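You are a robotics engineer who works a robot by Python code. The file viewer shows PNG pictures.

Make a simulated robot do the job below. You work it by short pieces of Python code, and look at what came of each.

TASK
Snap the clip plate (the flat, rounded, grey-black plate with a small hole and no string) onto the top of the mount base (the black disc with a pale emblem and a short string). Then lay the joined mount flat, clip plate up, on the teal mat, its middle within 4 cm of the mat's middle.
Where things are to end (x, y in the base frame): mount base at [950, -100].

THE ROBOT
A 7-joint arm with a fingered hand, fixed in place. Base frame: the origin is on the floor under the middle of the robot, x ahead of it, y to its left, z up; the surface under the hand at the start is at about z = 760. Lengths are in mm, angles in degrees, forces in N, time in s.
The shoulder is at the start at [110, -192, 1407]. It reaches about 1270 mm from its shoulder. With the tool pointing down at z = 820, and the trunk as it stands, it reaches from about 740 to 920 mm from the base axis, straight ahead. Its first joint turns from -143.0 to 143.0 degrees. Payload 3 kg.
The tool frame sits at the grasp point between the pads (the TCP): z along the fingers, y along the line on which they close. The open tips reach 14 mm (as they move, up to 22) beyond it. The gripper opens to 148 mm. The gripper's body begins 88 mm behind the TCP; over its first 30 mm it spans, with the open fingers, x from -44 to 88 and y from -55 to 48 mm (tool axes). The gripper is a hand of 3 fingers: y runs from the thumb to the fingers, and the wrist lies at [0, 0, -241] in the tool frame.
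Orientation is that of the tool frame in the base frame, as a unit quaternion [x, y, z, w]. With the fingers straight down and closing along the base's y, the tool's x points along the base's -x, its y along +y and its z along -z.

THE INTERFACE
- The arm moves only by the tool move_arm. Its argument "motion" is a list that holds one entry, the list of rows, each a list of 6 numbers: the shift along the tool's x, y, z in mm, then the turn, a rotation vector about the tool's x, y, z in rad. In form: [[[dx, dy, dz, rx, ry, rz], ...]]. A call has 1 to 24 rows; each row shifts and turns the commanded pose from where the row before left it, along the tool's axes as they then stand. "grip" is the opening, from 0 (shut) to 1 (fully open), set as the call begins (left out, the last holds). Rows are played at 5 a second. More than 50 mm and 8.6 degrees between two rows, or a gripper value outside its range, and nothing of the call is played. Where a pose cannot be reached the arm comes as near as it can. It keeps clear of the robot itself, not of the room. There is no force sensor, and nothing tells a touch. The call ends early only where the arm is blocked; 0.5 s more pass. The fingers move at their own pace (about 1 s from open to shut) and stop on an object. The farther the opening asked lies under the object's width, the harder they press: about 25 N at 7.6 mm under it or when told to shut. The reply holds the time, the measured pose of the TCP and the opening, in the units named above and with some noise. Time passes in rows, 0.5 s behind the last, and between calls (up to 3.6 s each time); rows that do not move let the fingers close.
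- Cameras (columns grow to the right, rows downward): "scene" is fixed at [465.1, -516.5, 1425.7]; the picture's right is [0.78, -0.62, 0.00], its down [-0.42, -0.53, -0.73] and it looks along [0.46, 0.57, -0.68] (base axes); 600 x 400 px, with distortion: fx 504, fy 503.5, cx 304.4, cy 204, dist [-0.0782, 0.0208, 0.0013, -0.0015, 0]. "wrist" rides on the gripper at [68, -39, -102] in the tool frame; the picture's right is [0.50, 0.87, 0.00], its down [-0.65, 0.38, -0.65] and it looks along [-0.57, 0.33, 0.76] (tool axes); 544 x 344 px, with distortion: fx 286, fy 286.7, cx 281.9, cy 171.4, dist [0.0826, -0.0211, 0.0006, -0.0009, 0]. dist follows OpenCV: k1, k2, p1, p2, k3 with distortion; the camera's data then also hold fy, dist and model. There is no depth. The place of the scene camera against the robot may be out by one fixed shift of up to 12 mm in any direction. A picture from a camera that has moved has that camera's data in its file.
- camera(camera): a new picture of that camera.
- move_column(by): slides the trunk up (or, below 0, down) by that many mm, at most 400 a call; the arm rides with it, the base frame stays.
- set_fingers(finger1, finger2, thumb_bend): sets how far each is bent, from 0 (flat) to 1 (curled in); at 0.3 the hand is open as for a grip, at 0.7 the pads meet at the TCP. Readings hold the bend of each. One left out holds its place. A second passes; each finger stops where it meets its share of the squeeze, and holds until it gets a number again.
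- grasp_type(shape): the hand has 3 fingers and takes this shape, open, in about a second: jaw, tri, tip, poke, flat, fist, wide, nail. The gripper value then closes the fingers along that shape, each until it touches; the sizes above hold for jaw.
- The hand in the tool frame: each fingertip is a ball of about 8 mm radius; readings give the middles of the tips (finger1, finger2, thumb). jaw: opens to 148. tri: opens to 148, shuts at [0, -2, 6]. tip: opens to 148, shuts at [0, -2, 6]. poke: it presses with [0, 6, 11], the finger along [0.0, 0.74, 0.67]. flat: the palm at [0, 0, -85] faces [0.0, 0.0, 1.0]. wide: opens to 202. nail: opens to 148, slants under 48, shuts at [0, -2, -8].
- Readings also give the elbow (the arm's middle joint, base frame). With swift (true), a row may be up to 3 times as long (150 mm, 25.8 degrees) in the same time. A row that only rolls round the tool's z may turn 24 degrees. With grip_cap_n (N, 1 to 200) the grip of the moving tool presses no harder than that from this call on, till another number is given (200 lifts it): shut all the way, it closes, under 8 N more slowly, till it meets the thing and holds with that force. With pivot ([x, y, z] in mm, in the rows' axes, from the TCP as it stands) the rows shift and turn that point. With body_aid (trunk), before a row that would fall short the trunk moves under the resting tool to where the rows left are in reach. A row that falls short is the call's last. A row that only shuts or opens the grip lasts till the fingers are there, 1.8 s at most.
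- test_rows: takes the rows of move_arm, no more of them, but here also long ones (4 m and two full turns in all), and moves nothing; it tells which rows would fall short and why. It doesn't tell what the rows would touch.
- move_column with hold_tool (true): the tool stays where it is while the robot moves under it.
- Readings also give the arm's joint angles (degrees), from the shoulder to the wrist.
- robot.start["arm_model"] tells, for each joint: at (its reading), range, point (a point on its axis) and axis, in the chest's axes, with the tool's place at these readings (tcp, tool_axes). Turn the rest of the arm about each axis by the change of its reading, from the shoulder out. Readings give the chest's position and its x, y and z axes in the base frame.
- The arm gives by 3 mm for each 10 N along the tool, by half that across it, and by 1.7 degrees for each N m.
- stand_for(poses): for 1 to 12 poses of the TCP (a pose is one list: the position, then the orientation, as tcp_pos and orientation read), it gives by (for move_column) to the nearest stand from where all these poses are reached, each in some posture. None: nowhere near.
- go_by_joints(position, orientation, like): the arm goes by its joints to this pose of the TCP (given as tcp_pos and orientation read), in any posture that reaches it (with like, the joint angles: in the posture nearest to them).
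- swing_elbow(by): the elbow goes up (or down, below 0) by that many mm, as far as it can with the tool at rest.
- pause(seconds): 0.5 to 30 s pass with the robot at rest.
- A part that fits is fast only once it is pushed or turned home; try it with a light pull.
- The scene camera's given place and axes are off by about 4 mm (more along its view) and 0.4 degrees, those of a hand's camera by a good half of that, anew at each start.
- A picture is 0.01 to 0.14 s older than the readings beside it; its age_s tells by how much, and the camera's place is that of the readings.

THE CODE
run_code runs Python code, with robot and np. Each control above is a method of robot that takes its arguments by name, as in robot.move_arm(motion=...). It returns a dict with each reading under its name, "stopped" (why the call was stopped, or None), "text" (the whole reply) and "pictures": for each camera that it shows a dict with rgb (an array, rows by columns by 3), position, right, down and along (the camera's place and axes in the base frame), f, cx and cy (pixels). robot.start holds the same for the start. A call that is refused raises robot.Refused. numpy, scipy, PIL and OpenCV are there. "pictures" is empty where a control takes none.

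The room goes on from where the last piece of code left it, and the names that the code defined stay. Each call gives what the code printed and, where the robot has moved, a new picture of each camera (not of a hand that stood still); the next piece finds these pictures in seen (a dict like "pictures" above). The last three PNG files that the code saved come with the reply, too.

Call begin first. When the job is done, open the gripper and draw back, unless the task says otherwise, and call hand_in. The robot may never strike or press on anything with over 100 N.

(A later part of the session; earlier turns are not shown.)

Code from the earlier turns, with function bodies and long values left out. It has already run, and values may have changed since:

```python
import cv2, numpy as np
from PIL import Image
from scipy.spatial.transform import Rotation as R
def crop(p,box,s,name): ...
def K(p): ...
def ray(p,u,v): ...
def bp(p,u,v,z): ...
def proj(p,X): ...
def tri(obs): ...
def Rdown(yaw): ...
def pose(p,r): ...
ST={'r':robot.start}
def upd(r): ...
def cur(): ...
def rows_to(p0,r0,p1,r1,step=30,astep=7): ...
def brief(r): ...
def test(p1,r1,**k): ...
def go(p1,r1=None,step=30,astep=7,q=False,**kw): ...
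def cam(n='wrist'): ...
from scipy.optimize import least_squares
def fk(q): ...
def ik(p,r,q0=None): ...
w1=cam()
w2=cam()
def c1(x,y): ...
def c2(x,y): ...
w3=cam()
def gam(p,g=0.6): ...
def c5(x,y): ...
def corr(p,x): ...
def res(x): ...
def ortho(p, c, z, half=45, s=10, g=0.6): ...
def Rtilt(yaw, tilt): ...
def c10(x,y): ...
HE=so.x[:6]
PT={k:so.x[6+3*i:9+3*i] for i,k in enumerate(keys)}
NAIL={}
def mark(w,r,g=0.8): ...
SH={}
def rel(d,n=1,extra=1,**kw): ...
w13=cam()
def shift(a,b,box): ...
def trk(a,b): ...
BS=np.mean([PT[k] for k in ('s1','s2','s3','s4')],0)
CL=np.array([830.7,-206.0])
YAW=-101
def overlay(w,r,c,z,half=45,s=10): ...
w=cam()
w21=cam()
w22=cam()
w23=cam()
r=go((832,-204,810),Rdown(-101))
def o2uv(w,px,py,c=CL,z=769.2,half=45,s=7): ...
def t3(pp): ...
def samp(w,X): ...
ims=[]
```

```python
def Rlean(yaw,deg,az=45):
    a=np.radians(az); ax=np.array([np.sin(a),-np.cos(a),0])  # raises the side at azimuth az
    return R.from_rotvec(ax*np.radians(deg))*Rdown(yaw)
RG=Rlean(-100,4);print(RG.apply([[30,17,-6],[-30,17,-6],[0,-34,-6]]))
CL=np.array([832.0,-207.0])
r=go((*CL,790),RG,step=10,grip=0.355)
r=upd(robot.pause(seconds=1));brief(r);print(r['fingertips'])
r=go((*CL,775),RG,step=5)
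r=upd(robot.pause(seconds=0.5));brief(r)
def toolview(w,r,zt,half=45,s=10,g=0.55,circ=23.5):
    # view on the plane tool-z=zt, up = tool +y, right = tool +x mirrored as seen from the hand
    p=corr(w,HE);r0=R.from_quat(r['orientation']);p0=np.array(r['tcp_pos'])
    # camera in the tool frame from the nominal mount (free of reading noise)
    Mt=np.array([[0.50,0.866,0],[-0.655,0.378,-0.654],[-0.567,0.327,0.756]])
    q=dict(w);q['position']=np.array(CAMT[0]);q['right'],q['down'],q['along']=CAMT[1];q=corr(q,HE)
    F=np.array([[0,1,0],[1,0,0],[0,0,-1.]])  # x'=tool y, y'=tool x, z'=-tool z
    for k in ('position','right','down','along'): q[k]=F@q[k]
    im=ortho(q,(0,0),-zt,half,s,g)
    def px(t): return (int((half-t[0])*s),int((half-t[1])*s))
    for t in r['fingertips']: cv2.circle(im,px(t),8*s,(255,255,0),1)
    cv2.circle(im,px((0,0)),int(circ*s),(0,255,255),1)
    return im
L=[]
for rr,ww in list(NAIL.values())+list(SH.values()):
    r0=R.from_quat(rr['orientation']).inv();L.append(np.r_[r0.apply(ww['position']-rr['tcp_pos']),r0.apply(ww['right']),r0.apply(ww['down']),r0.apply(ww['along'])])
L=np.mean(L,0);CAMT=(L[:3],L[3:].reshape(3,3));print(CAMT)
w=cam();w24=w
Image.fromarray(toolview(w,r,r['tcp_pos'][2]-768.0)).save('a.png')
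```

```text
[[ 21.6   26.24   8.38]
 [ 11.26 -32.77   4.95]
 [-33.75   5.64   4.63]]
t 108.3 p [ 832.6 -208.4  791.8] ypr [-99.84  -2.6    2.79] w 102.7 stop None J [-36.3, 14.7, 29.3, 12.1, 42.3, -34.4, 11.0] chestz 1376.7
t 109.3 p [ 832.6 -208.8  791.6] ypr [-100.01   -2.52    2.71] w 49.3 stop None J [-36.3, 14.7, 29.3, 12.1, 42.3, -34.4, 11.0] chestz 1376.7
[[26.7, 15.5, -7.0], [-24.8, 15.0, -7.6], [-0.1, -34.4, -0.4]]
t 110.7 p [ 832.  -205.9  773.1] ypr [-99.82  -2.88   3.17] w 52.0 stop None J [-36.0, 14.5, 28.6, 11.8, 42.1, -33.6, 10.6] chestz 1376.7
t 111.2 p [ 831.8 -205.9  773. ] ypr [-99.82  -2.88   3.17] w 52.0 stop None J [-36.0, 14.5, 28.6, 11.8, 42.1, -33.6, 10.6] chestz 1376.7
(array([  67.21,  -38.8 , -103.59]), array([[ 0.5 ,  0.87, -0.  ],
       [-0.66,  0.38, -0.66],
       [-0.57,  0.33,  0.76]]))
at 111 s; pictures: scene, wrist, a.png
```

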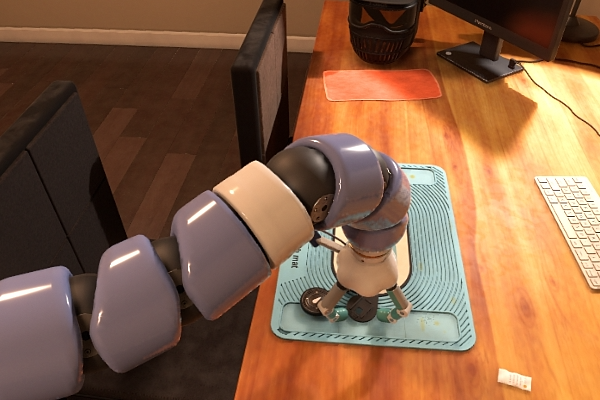

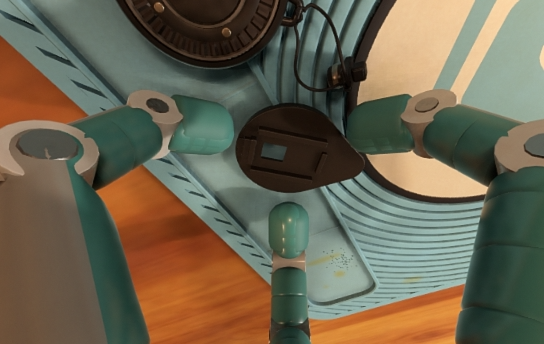

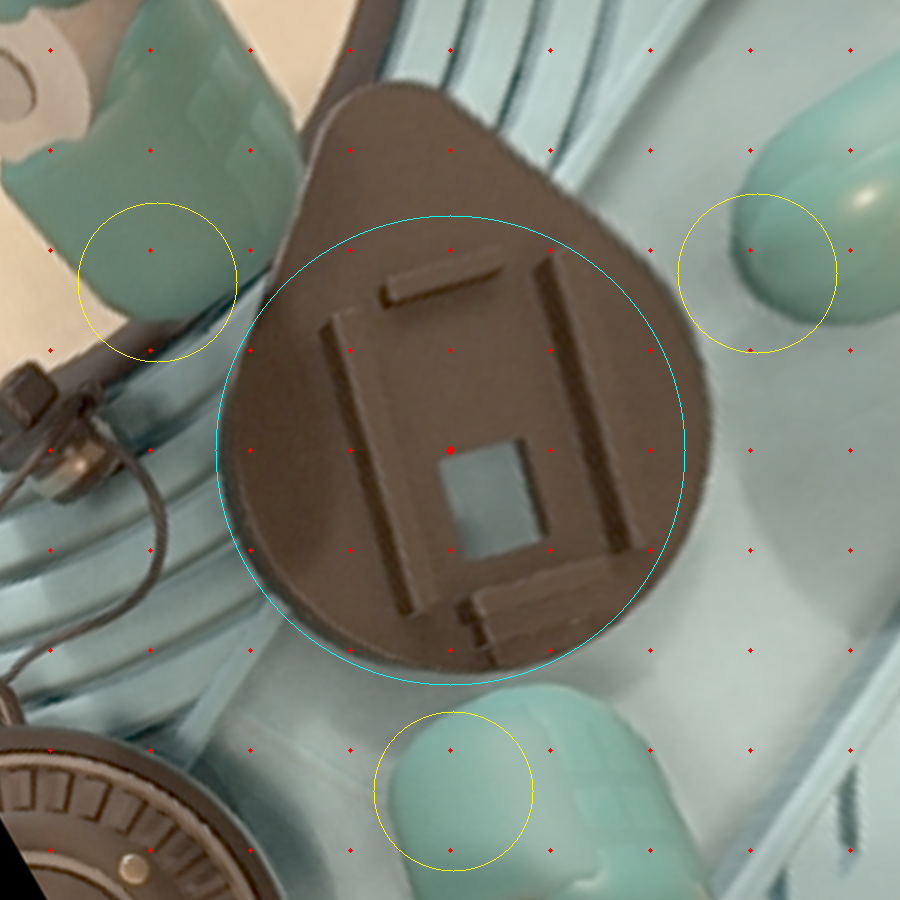

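```python
def relt(d,n=1,extra=1,**kw): return rel(cur()[1].apply(d),n,extra,**kw)
BOX=dict(rail=(255,135,330,185),mat=(300,15,400,90),th=(185,105,228,150),f1=(356,105,395,150),f2=(272,205,305,240))
def trk(a,b): print('   ',{k:[round(float(x),1) for x in shift(a,b,v)] for k,v in BOX.items()})
r=relt((-2.3,1.9,0));wa=cam()
for d in (3,2,1.5,1.5,1.5):
    r=relt((0,0,d));w=cam();trk(wa,w);wa=w
w25=w
Image.fromarray(toolview(w,r,r['tcp_pos'][2]-768.0)).save('a.png');crop(gam(w),(170,70,400,250),5,'b.png')
```

```text
[ 832.1 -208.5  772.7] [-99.82  -2.88   3.17] w 52.0 [[29.3, 16.8, -4.9], [-30.7, 17.7, -6.6], [-0.3, -34.1, -6.2]] None
[ 833.1 -207.5  770.6] [-99.82  -2.88   3.17] w 52.0 [[29.3, 16.8, -4.9], [-30.7, 17.7, -6.6], [-0.3, -34.1, -6.2]] None
    {'rail': [-1.3, 3.4], 'mat': [-1.1, 3.1], 'th': [-0.1, -0.0], 'f1': [0.4, -0.1], 'f2': [-0.1, 0.0]}
[ 833.5 -208.2  768.7] [-99.82  -2.88   3.17] w 52.0 [[29.3, 16.8, -4.9], [-30.7, 17.7, -6.6], [-0.3, -34.1, -6.2]] None
    {'rail': [0.7, 2.9], 'mat': [1.7, 2.0], 'th': [0.1, 0.1], 'f1': [0.5, 0.3], 'f2': [-0.1, 0.1]}
[ 832.8 -207.4  767. ] [-99.82  -2.88   3.17] w 52.0 [[29.3, 16.8, -4.9], [-30.7, 17.7, -6.6], [-0.3, -34.1, -6.2]] None
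    {'rail': [0.3, 1.5], 'mat': [1.0, 0.9], 'th': [-0.1, 0.1], 'f1': [-0.1, 0.1], 'f2': [-0.0, 0.1]}
[ 833.3 -209.3  766.9] [-99.82  -2.88   3.17] w 52.0 [[29.3, 16.8, -4.9], [-30.7, 17.7, -6.6], [-0.3, -34.1, -6.2]] None
    {'rail': [0.2, 1.1], 'mat': [0.7, 0.6], 'th': [0.0, 0.1], 'f1': [0.2, 0.1], 'f2': [0.0, 0.1]}
[ 832.8 -209.2  766.5] [-99.83  -2.7    3.02] w 51.9 [[29.3, 16.8, -4.9], [-30.0, 17.7, -6.2], [0.4, -33.4, -7.2]] None
    {'rail': [0.9, 1.0], 'mat': [1.3, 1.1], 'th': [0.3, 0.6], 'f1': [-0.1, 0.0], 'f2': [0.6, 0.5]}
at 114 s; pictures: scene, wrist, a.png, b.png
```

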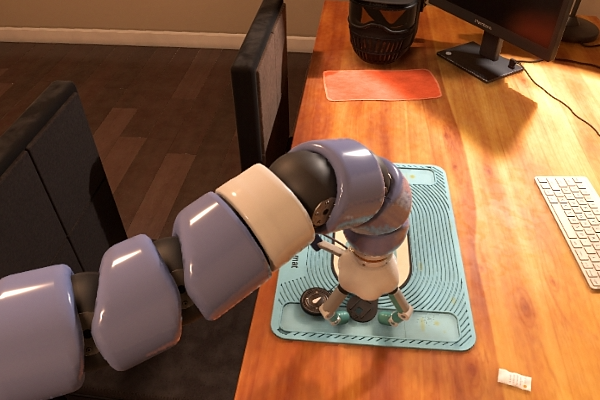

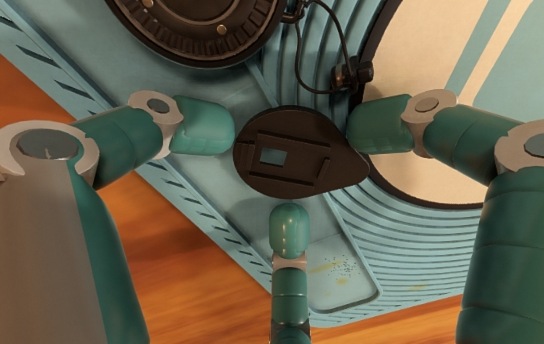

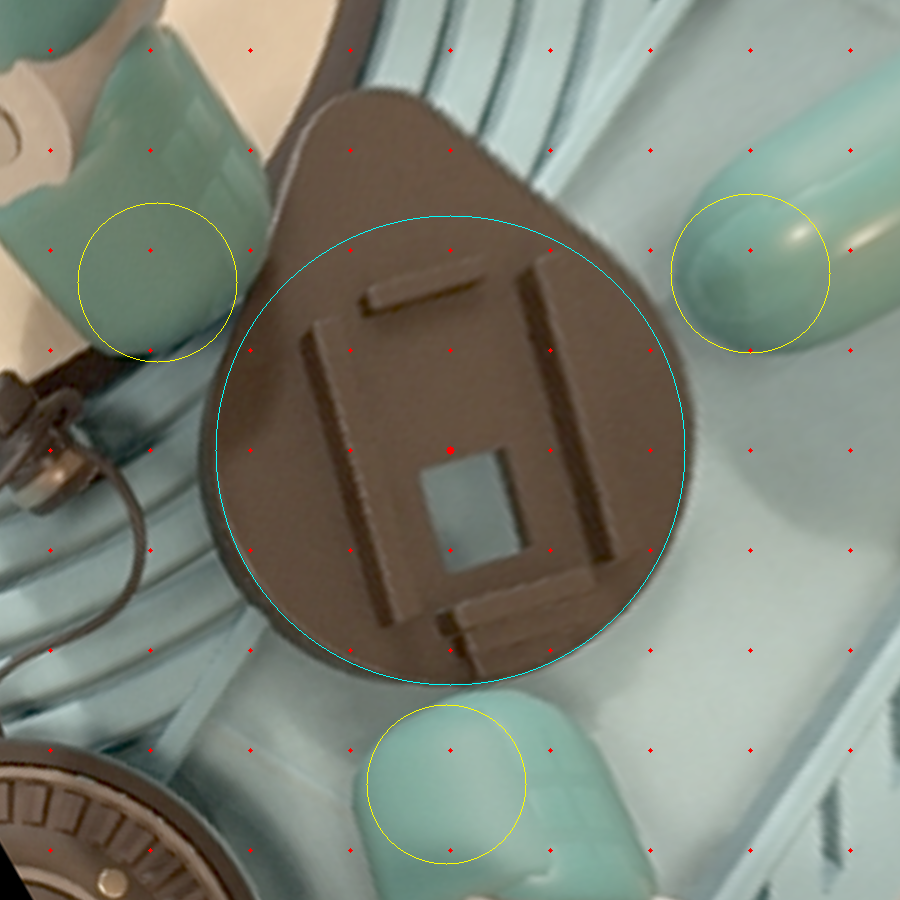

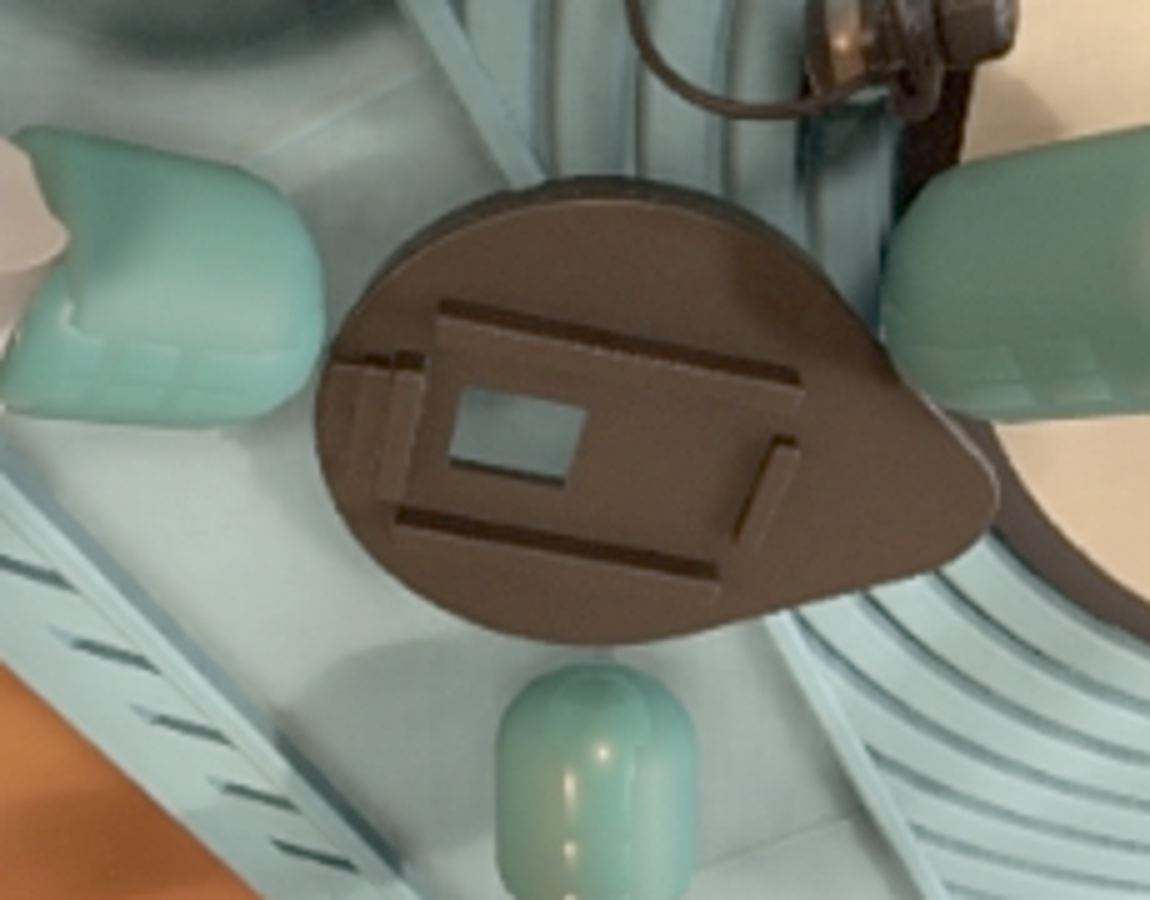

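```python
r=relt((0,0,2));w=cam();trk(wa,w);wa=w
r=rel((0,0,0),extra=6,grip=0.0,grip_cap_n=5)
w=cam();trk(wa,w);w26=w
Image.fromarray(toolview(w,r,r['tcp_pos'][2]-768.0)).save('a.png');crop(gam(w),(170,70,400,250),5,'b.png')
```

```text
[ 833.1 -208.2  767.3] [-99.84  -2.54   3.04] w 51.9 [[29.3, 16.8, -4.9], [-30.3, 16.5, -6.5], [0.4, -33.4, -7.2]] None
    {'rail': [-0.7, 0.3], 'mat': [-0.7, 0.3], 'th': [-0.2, 0.4], 'f1': [0.1, 0.0], 'f2': [-0.5, 0.2]}
[ 833.9 -207.7  763.4] [-99.82  -2.95   3.08] w 46.6 [[26.0, 15.6, -9.0], [-25.6, 15.1, -8.2], [-0.1, -31.7, -8.2]] None
    {'rail': [-0.5, 6.2], 'mat': [0.5, 3.2], 'th': [2.7, 3.8], 'f1': [-7.2, 6.5], 'f2': [-0.6, -1.0]}
at 117 s; pictures: scene, wrist, a.png, b.png
```

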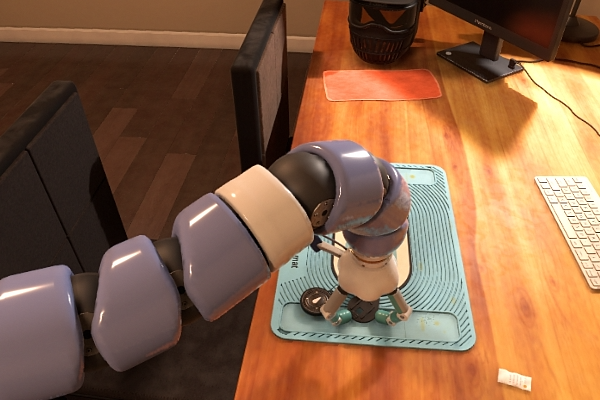

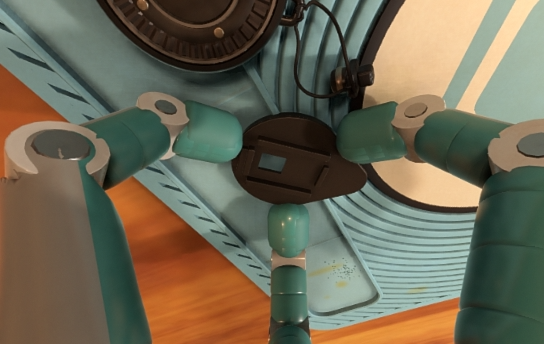

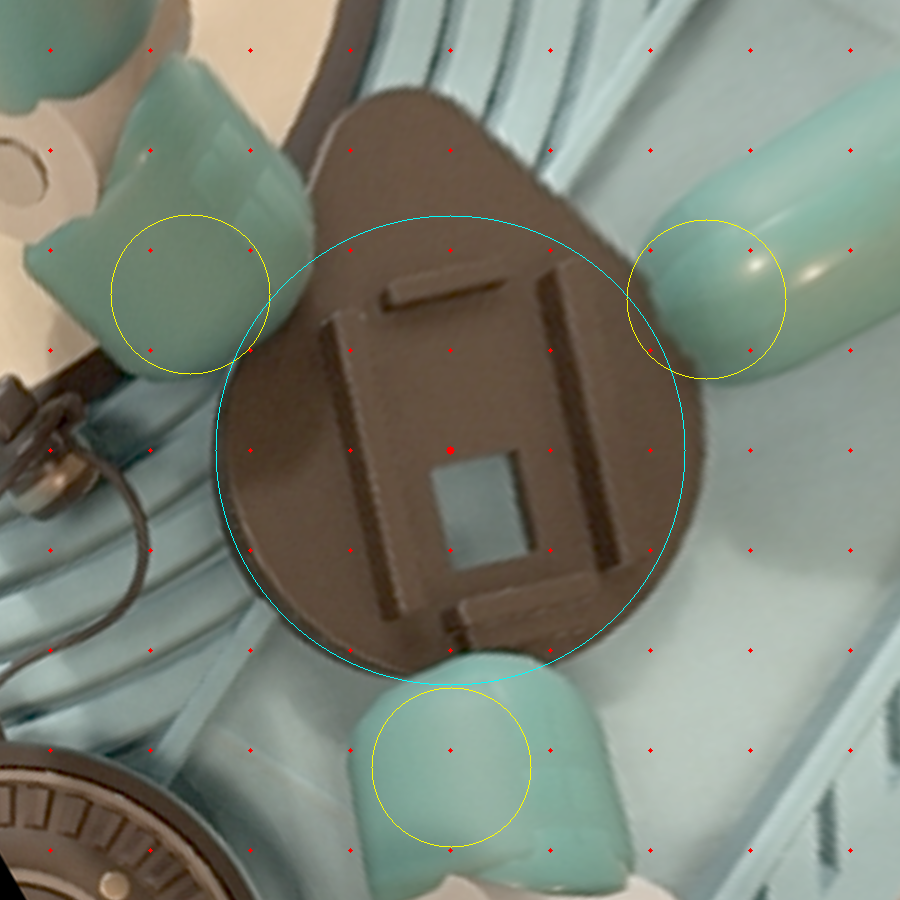

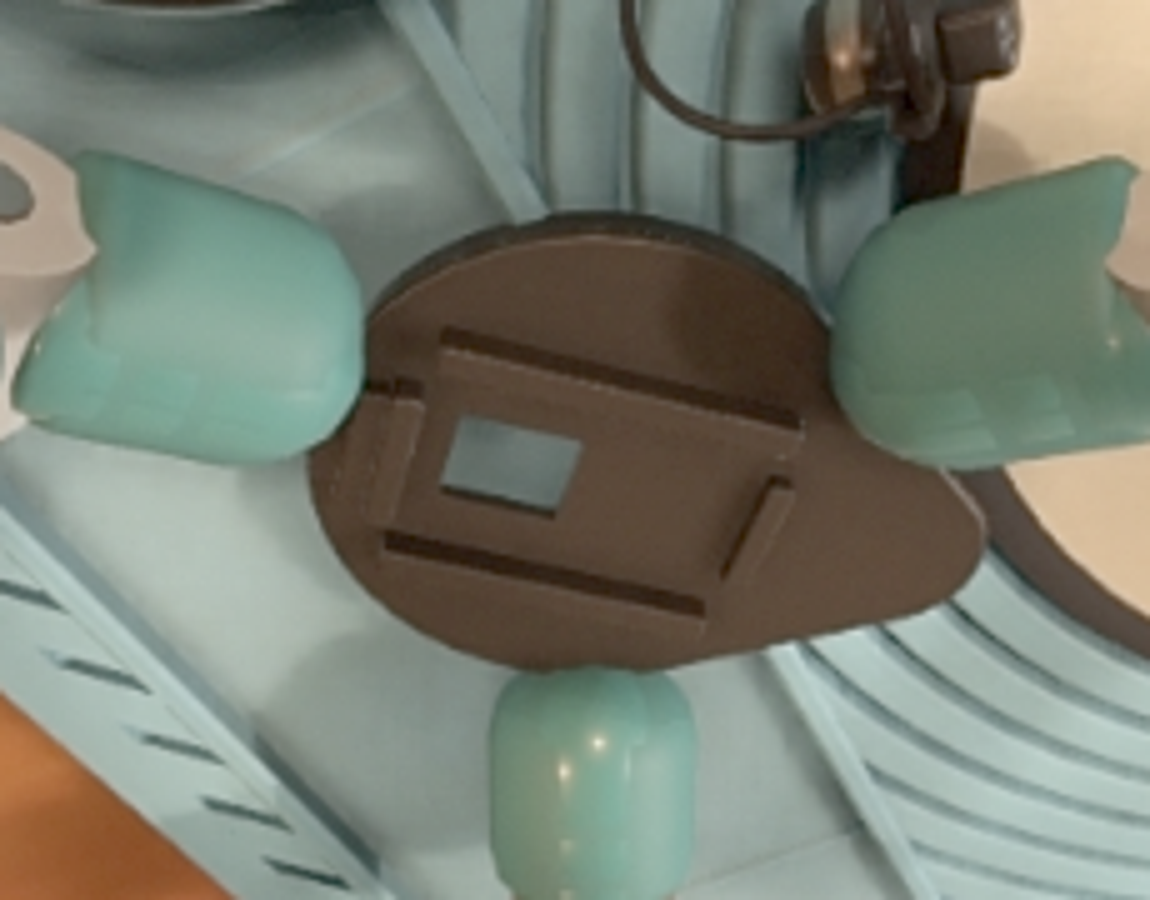

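```python
BOX=dict(rail=(275,140,328,195),nose=(335,168,370,200),th=(190,108,235,155),f1=(345,112,390,155),f2=(274,210,303,240))
r=rel((0,0,7),n=3);w=cam();trk(w26,w);w27=w
for i in range(3):
    r=upd(robot.pause(seconds=1));w=cam();trk(w27,w)
print(r['grip_width'],r['fingertips'])
w28=w;crop(gam(w),(170,70,400,250),5,'b.png')
```

```text
[ 833.8 -208.4  767.9] [-99.83  -3.17   2.82] w 46.1 [[24.4, 13.4, -10.0], [-25.1, 13.1, -9.3], [-0.1, -31.7, -8.2]] None
    {'rail': [-1.7, -2.7], 'nose': [-0.8, -4.5], 'th': [0.0, -1.4], 'f1': [-2.9, 1.7], 'f2': [-0.2, -1.1]}
    {'rail': [0.0, 0.0], 'nose': [0.1, -0.0], 'th': [0.3, 0.1], 'f1': [0.2, 0.0], 'f2': [0.0, -0.0]}
    {'rail': [-0.0, 0.0], 'nose': [0.1, -0.0], 'th': [0.3, 0.1], 'f1': [0.1, -0.0], 'f2': [-0.0, -0.0]}
    {'rail': [-1.0, -0.1], 'nose': [-0.5, -0.5], 'th': [0.4, -0.0], 'f1': [-0.4, 0.4], 'f2': [-1.3, -0.6]}
45.5 [[24.4, 13.4, -10.0], [-26.6, 13.7, -8.1], [-0.1, -31.7, -8.2]]
at 120 s; pictures: scene, wrist, b.png
```

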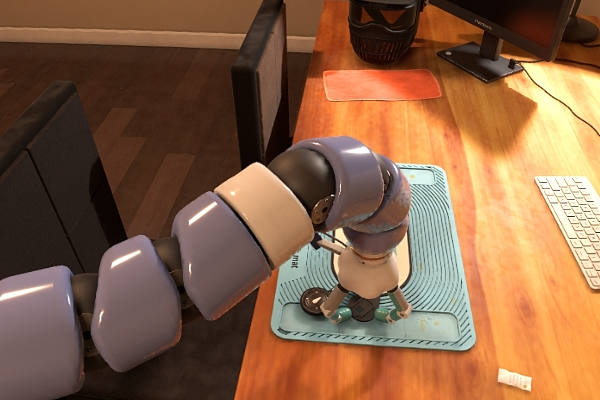

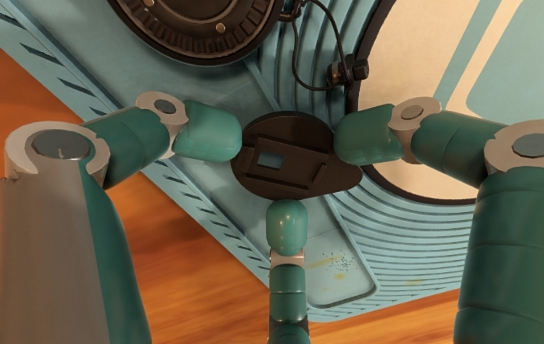

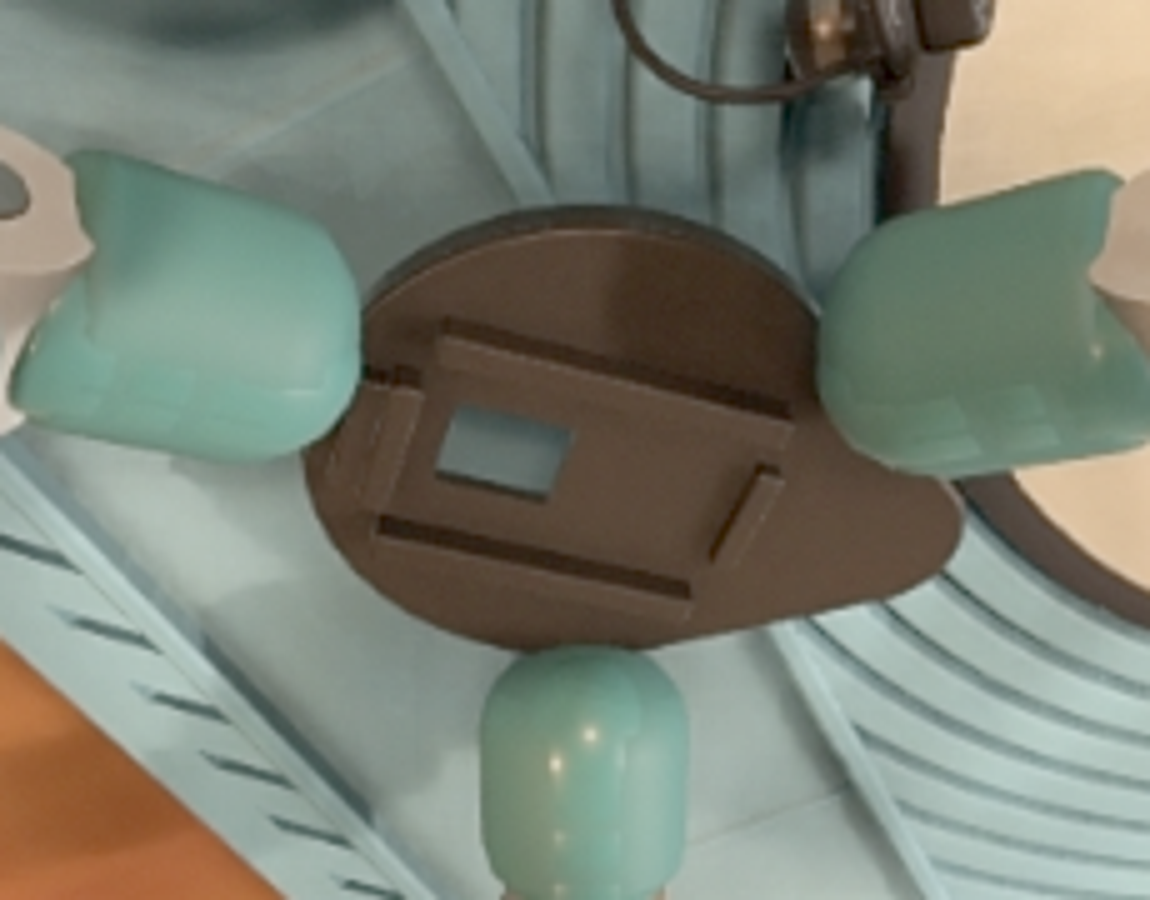

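```python
r=rel((0,0,6),n=2);w=cam();trk(w28,w);w29=w
crop(gam(w),(170,70,400,250),5,'b.png')
```

```text
[ 833.1 -207.6  774.6] [-99.83  -3.     2.67] w 45.7 [[25.2, 13.2, -7.6], [-25.6, 14.4, -9.9], [-0.1, -31.7, -8.2]] None
    {'rail': [0.2, -0.6], 'nose': [2.4, -2.1], 'th': [-1.2, -0.6], 'f1': [-1.5, -1.5], 'f2': [0.3, 0.3]}
at 121 s; pictures: scene, wrist, b.png
```

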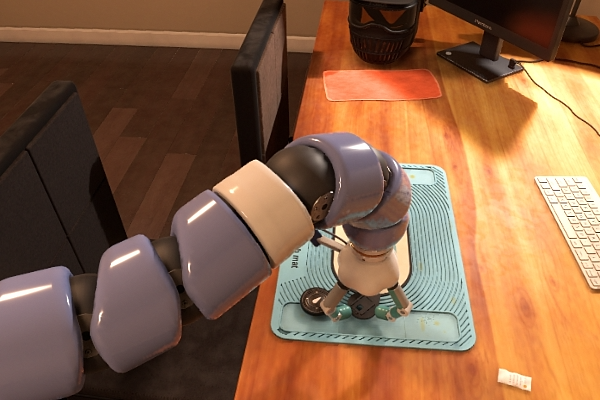

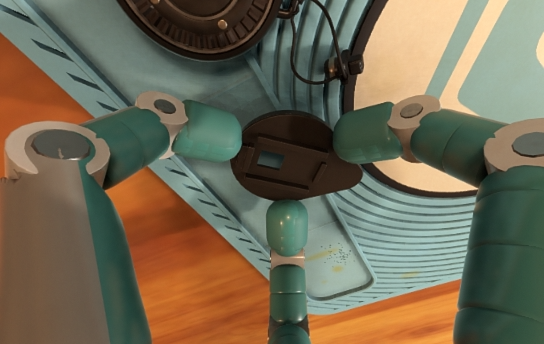

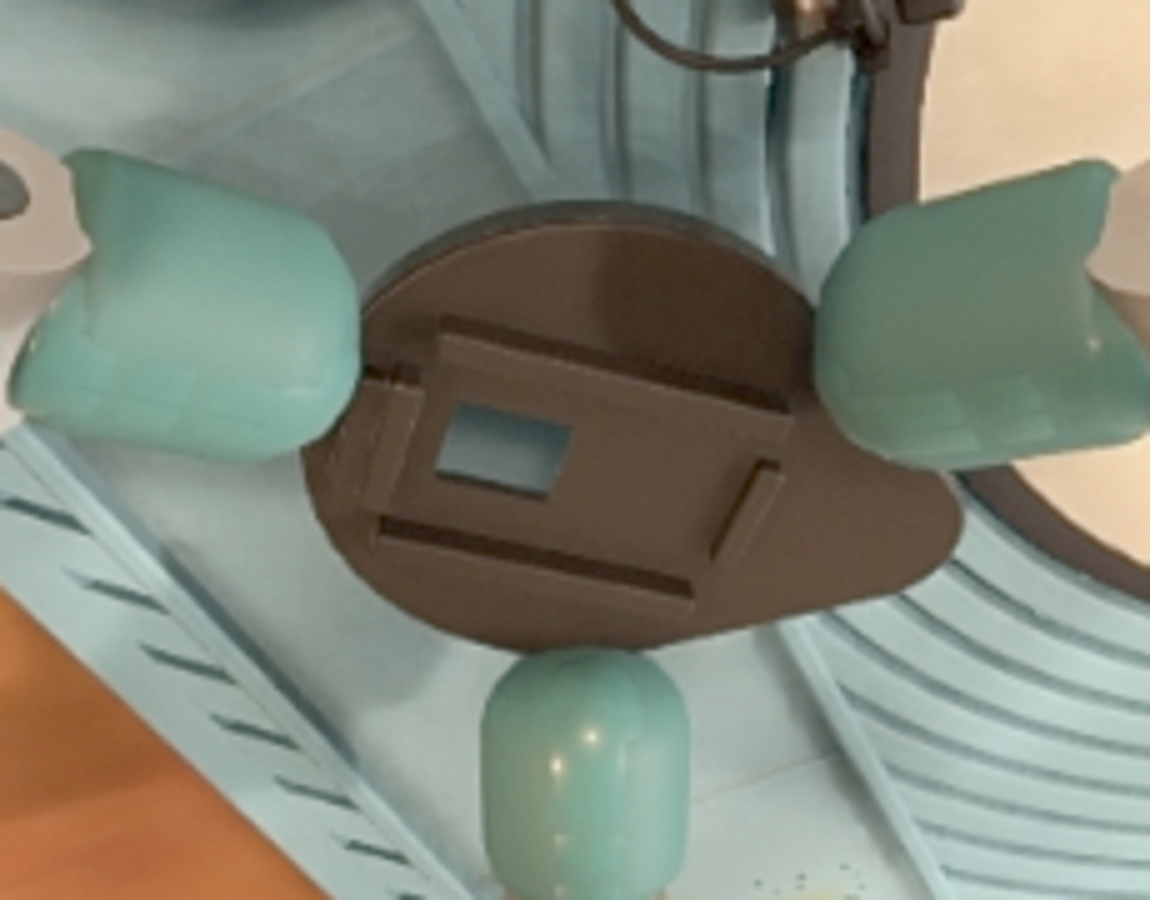

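```python
def toolcam(w):
    q=dict(w);q['position']=np.array(CAMT[0]);q['right'],q['down'],q['along']=CAMT[1];return corr(q,HE)
R0,R1,LN=23.7,8.0,27.3
def sd(a,b):
    b=abs(b);sb=(R0-R1)/LN;cb=np.sqrt(1-sb*sb);k=-sb*b+cb*a
    if k<0: return np.hypot(a,b)-R0
    if k>cb*LN: return np.hypot(a-LN,b)-R1
    return b*cb+a*sb-R0
be=np.arccos((R0-R1)/LN)
OUT=np.array([[R0*np.cos(t),R0*np.sin(t),0] for t in np.linspace(be,2*np.pi-be,50)]+[[LN+R1*np.cos(t),R1*np.sin(t),0] for t in np.linspace(-be,be,15)])
MP=np.array([[-12.2,4.4,0],[-1.55,4.4,0],[-1.55,-4.4,0],[-12.2,-4.4,0],[-15,11.9,0],[14.8,11.9,0],[-15,-9.9,0],[14.8,-9.9,0]])
F0=np.array([[0,1,0],[1,0,0],[0,0,-1.]])
def cp(x): return F0@R.from_rotvec(np.radians(x[3:])).as_matrix(),x[:3]
def fitclip(w,pts,cont,o=(170,70),s=5):
    q=toolcam(w);cv=lambda x,y:(o[0]+(x+.5)/s-.5,o[1]+(y+.5)/s-.5)
    uv=np.array([cv(*p) for p in pts]);D=[ray(q,*cv(*p)) for p in cont]
    def f(x):
        M,t=cp(x);e=list((proj(q,MP@M.T+t)-uv).ravel()/2)
        o_=M.T@(q['position']-t)
        for d in D:
            d=M.T@d;X=o_-d*o_[2]/d[2];e.append(sd(X[0],X[1]))
        return e
    s_=least_squares(f,[0,0,-3,0,0,0]);print('clip in tool',s_.x,'rms',np.sqrt(np.mean(s_.fun**2)));return s_.x
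def drawclip(w,x,box=(170,70,400,250),s=5):
    q=toolcam(w);M,t=cp(x)
    im=np.array(Image.fromarray(gam(w)).crop(box).resize(((box[2]-box[0])*s,(box[3]-box[1])*s),Image.BICUBIC))
    T=lambda X:((proj(q,X@M.T+t)-box[:2]+.5)*s).astype(np.int32)
    cv2.polylines(im,[T(OUT),T(MP[:4])],True,(0,255,255),1);cv2.polylines(im,[T(MP[4:6]),T(MP[6:8])],False,(0,255,255),1)
    return im
XC=fitclip(w29,[(458,403),(573,426),(548,500),(433,473),(443,316),(788,404),(380,516),(692,586)],[(400,285),(450,252),(520,228),(590,222),(680,236),(303,460),(320,525),(370,590),(440,633),(700,641),(800,615),(900,592),(945,562),(964,515)])
X13=fitclip(w13,[(505,288),(608,338),(560,406),(455,358),(516,198),(820,358),(385,392),(672,519)],[(450,175),(520,143),(600,128),(680,137),(325,365),(345,450),(420,525),(520,568),(600,575),(700,570),(850,564),(920,535),(942,490),(915,400)],o=(170,80))
M,t=cp(XC);p0,r0=cur();print('world',p0+r0.apply(t),r0.as_matrix()@M)
Image.fromarray(drawclip(w29,XC)).save('a.png');Image.fromarray(drawclip(w13,X13)).save('b.png')
```

```text
clip in tool [-2.14 -0.   -2.68 -0.76  0.51 12.13] rms 0.28292561561461765
clip in tool [ 1.43  0.08 -1.37  0.18  0.27 -1.79] rms 0.2849621581741639
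world [ 832.59 -209.83  777.15] [[ 1.   -0.04 -0.04]
 [ 0.04  1.   -0.03]
 [ 0.04  0.03  1.  ]]
at 121 s; pictures: a.png, b.png
```

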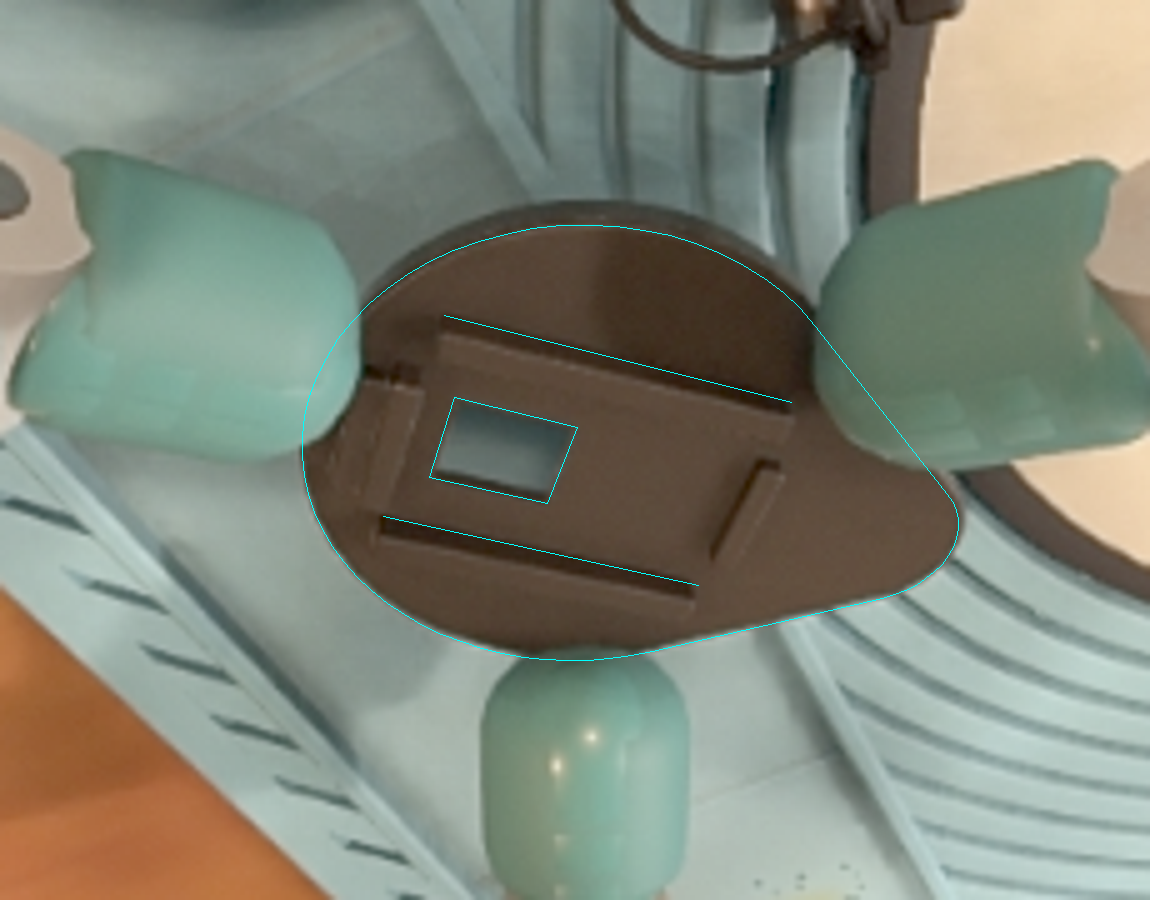

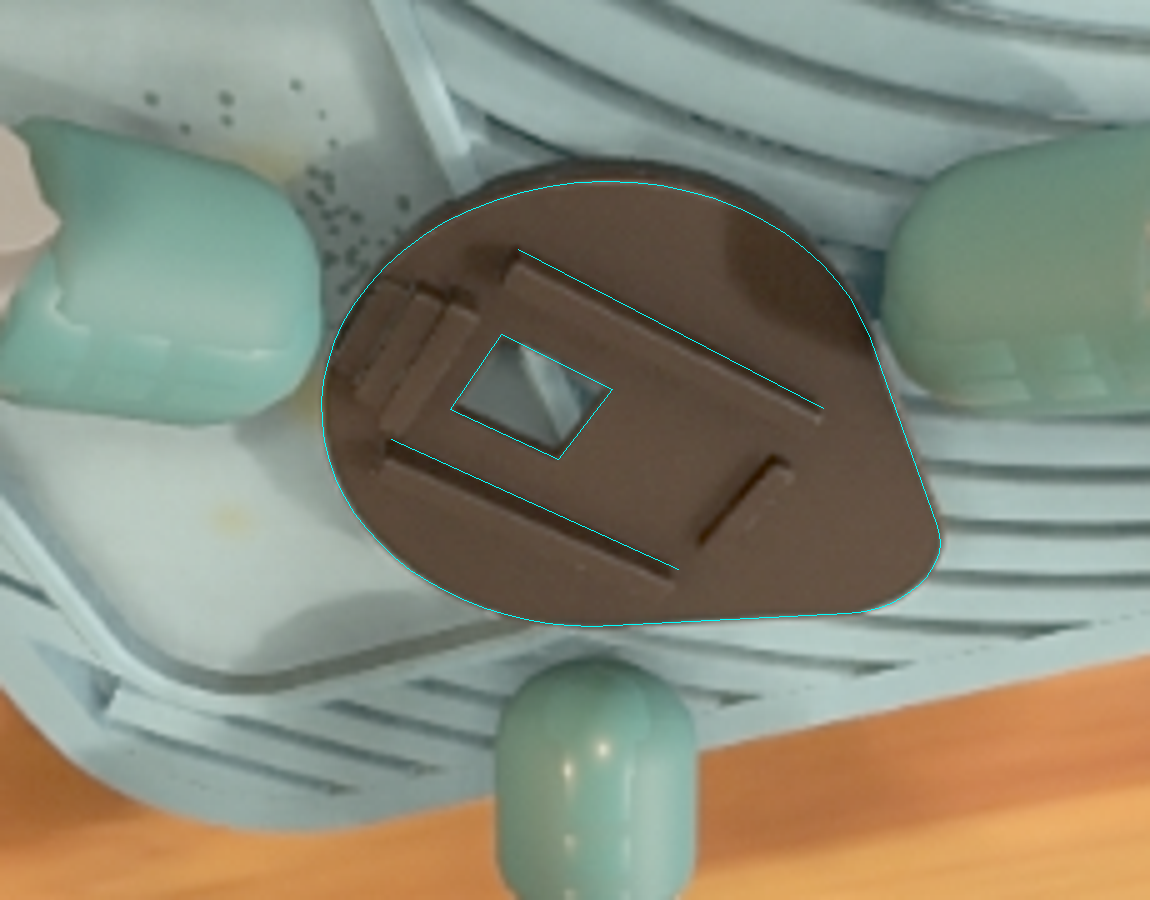

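```python
def blob(w,u,v,rad=4):
    g=cv2.GaussianBlur(w['rgb'].astype(np.float32).sum(2),(0,0),1.0);u=int(round(u));v=int(round(v))
    P_=g[v-rad:v+rad+1,u-rad:u+rad+1];j,i=np.unravel_index(P_.argmax(),P_.shape);u+=i-rad;v+=j-rad
    P_=g[v-5:v+6,u-5:u+6];P_=np.clip(P_-(np.median(P_)+0.3*(P_.max()-np.median(P_))),0,None);jj,ii=np.mgrid[-5:6,-5:6]
    return u+(P_*ii).sum()/P_.sum(),v+(P_*jj).sum()/P_.sum()
a=bp(corr(w29,HE),*blob(w29,222,24),772.2);b=bp(corr(w29,HE),*blob(w29,159,25),772.2);print(a,b,PT['s1'],PT['s2'])
BC=(a+b)/2+[0,11.8,0];print(BC)
BC=(BC+BS)/2
RT=R.from_matrix(M.T)
tgt=np.r_[BC[:2],0]-RT.apply(t)*[1,1,0];tgt[2]=783;print(tgt,(RT*Rdown(0).inv()).as_euler('zyx',degrees=True))
p0,r0=cur();p1=p0+[0,0,8]
rows=rows_to(p0,r0,p1,r0,step=5)+rows_to(p1,r0,tgt,RT,step=13)
print(robot.test_rows(motion=[rows])['text'])
r=upd(robot.move_arm(motion=[rows]));brief(r);print(r['fingertips'])
w30=cam();trk(w29,w30)
Image.fromarray(drawclip(w30,XC)).save('a.png')
```

```text
[ 797.08 -164.51  772.2 ] [ 777.85 -173.57  772.2 ] [ 793.62 -166.14  772.15] [ 773.75 -166.3   772.07]
[ 787.46 -157.24  772.2 ]
[ 786.05 -153.7   783.  ] [-102.13   -0.59    0.7 ]
every row is in reach
fingertips at the last pose, as now bent (base frame): [[805.0, -132.0, 792.0], [795.0, -182.0, 793.0], [756.0, -147.0, 792.0]]
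t 123.3 p [ 786.6 -152.1  784.3] ypr [-102.25   -0.59    0.91] w 45.7 stop None J [-39.7, 11.4, 31.3, 15.7, 51.6, -36.0, 26.7] chestz 1374.6
[[25.2, 13.2, -7.6], [-25.6, 14.4, -9.9], [-0.1, -31.7, -8.2]]
    {'rail': [1.0, -0.1], 'nose': [-10.6, 2.7], 'th': [-2.4, -1.5], 'f1': [0.1, -0.1], 'f2': [0.3, -0.7]}
at 123 s; pictures: scene, wrist, a.png
```

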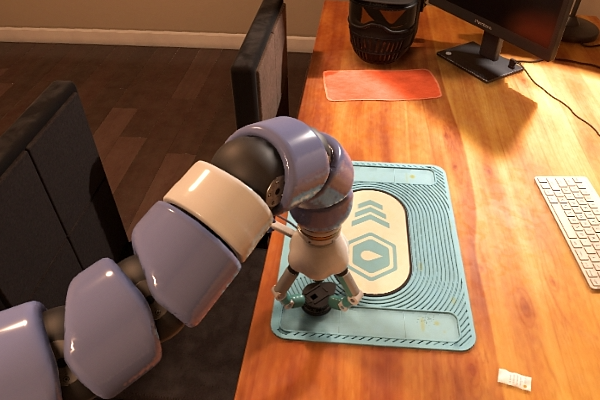

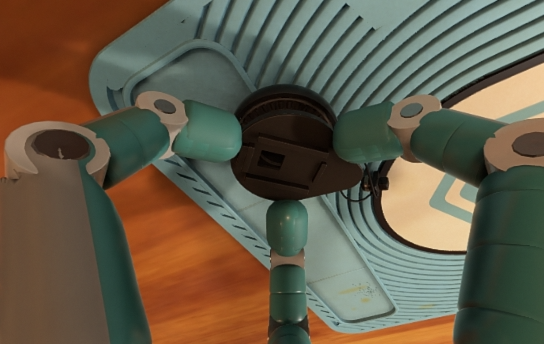

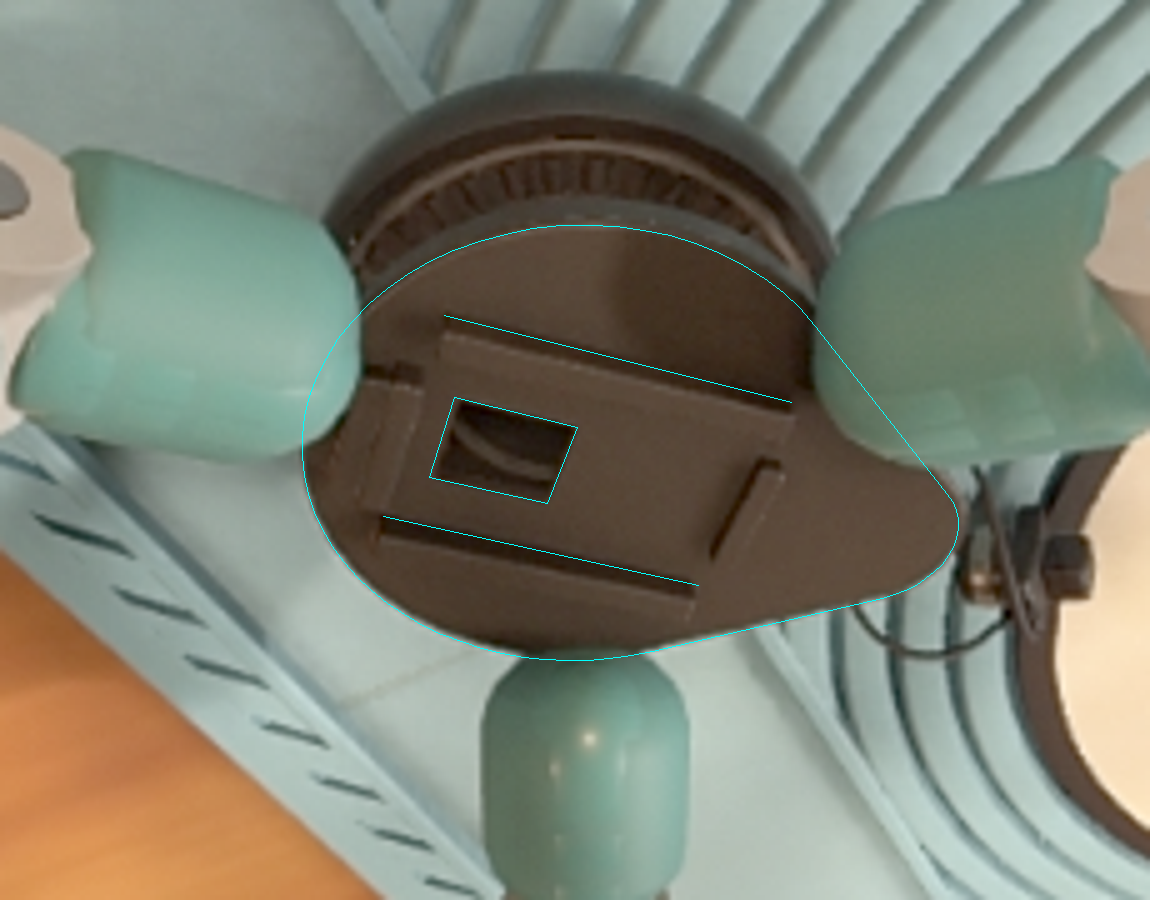

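```python
from scipy.ndimage import map_coordinates
from scipy.optimize import minimize
def ringscore(w,c,Rr,ang=np.linspace(0,360,90,endpoint=False)):
    g=np.log(w['rgb'].astype(float).sum(2)+20);a=np.radians(ang);o=0
    for dr,k in ((0,1),(-1,-.5),(1,-.5)):
        uv=proj(corr(w,HE),np.c_[c[0]+(Rr+dr)*np.cos(a),c[1]+(Rr+dr)*np.sin(a),np.full(len(a),c[2])])
        o+=k*map_coordinates(g,[uv[:,1],uv[:,0]],order=1).mean()
    return o
RG_={}
for Rr in (22.6,12.6):
    m=minimize(lambda x:-sum(ringscore(w,x[:3],x[3]) for w in (w1,w2,w3)),[*BS,Rr],method='Nelder-Mead',options=dict(initial_simplex=np.r_[BS,Rr]+np.vstack([np.zeros(4),0.4*np.eye(4)])))
    print(m.x,m.fun);RG_[Rr]=m.x
def cvv(x,y,o=(170,70),s=5): return (o[0]+(x+.5)/s-.5,o[1]+(y+.5)/s-.5)
def fitbase(w,outer,inner,dz=0):
    p=corr(w,HE)
    def f(x):
        e=[]
        for pts_,g in ((outer,RG_[22.6]),(inner,RG_[12.6])):
            for q in pts_: e.append(np.linalg.norm(bp(p,*cvv(*q),g[2]+dz)[:2]-x)-g[3])
        return e
    s_=least_squares(f,BS[:2]);return s_.x,s_.fun
p0,r0=cur()
for dz in (-2,-1,0,1): print(dz,fitbase(w30,[(368,252),(420,197),(500,158),(580,147),(660,158),(740,205),(800,275)],[(460,432),(490,457),(530,470)],dz))
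print('clip',p0+r0.apply(t))
```

```text
[ 783.74 -154.57  772.48   22.35] -1.828891617485609
[ 783.79 -154.51  772.42   12.81] -1.6880533017802937
-2 (array([ 784.81, -153.39]), array([-0.25, -0.05,  0.06,  0.1 ,  0.2 , -0.22,  0.11,  0.22,  0.21,
       -0.25]))
-1 (array([ 784.73, -152.86]), array([-0.28, -0.07,  0.04,  0.05,  0.11, -0.37, -0.12,  0.11,  0.04,
       -0.47]))
0 (array([ 784.65, -152.32]), array([-0.3 , -0.08,  0.02,  0.01,  0.03, -0.52, -0.34,  0.  , -0.13,
       -0.69]))
1 (array([ 784.57, -151.79]), array([-0.31, -0.08,  0.  , -0.04, -0.06, -0.66, -0.57, -0.1 , -0.3 ,
       -0.92]))
clip [ 786.11 -154.24  786.94]
at 123 s; pictures: none, as the robot has not moved
```

```python
BOX=dict(rail=(275,140,328,195),th=(195,112,232,152),f1=(345,112,390,155),f2=(274,210,303,240),mat=(335,15,420,80))
r=rel((-1.4,1.6,-6.5),n=3)
w31=cam();trk(w30,w31)
Image.fromarray(drawclip(w31,XC)).save('a.png')
```

```text
[ 784.7 -151.2  778.3] [-102.33   -0.75    0.9 ] w 45.7 [[25.2, 13.2, -7.6], [-25.6, 14.4, -9.9], [-0.1, -31.7, -8.2]] None
    {'rail': [0.5, 0.3], 'th': [0.3, 0.1], 'f1': [0.1, 0.1], 'f2': [-0.0, -0.0], 'mat': [4.0, 9.8]}
at 124 s; pictures: scene, wrist, a.png
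```

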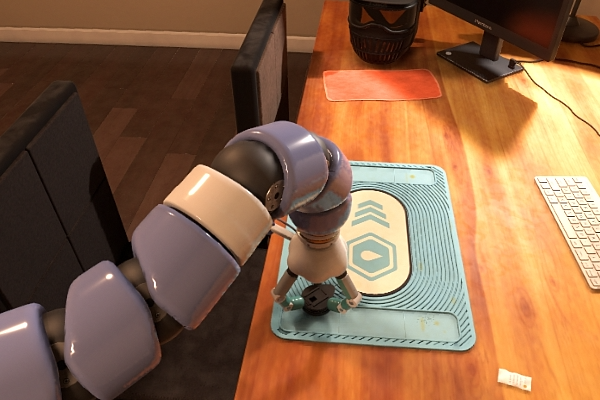

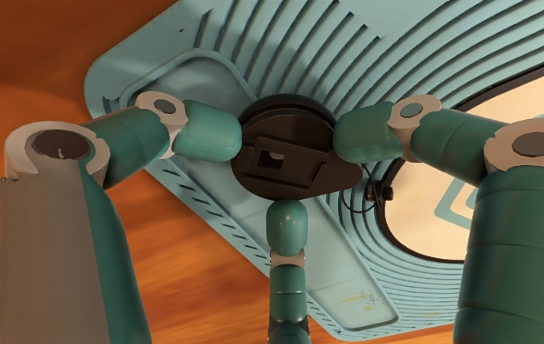

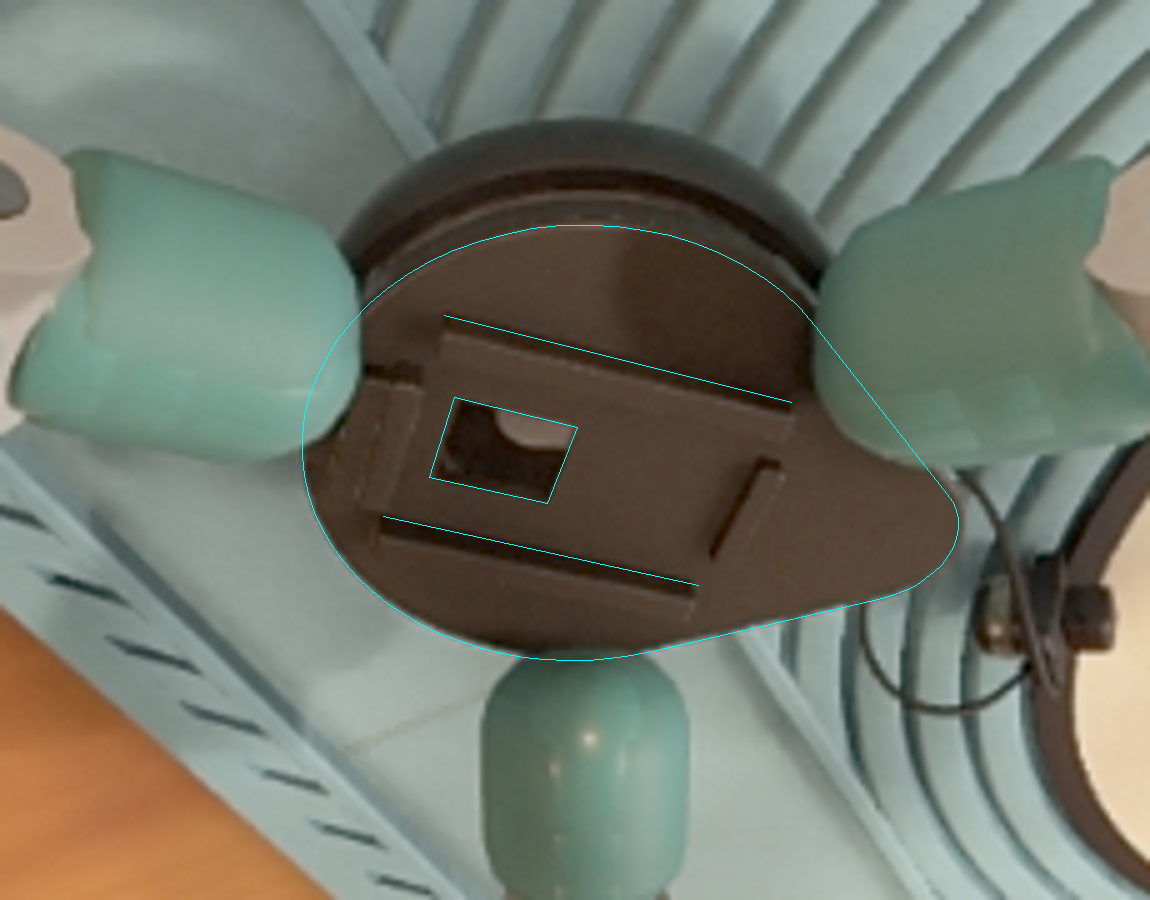

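```python
p0,r0=cur();C=p0+r0.apply(t);print('clip',C)
best=[]
for dx in np.arange(-4,4.1,.25):
    for dy in np.arange(-4,4.1,.25):
        c=np.array([C[0]+dx,C[1]+dy,772.48]);best.append((ringscore(w31,c,22.35,np.linspace(72,148,40)),dx,dy))
print(sorted(best)[::-1][:5])
im=ortho(corr(w31,HE),C[:2],772.45,35,12,0.45)
for Rr in (22.35,12.81): cv2.circle(im,(420,420),int(Rr*12),(0,255,255),1)
im2=ortho(corr(w3,HE),BS[:2],772.45,35,12,0.6)
for Rr in (22.35,12.81): cv2.circle(im2,(420,420),int(Rr*12),(0,255,255),1)
Image.fromarray(np.hstack([im,im2])).save('a.png')
```

```text
clip [ 784.2  -153.34  780.94]
[(np.float64(0.5834442615724342), np.float64(-0.5), np.float64(-0.5)), (np.float64(0.5504657612673289), np.float64(-0.75), np.float64(-0.5)), (np.float64(0.5490357715098986), np.float64(-0.25), np.float64(-0.25)), (np.float64(0.5470617112922893), np.float64(-0.25), np.float64(-0.5)), (np.float64(0.5243701199580435), np.float64(0.0), np.float64(-0.25))]
at 124 s; pictures: a.png
```

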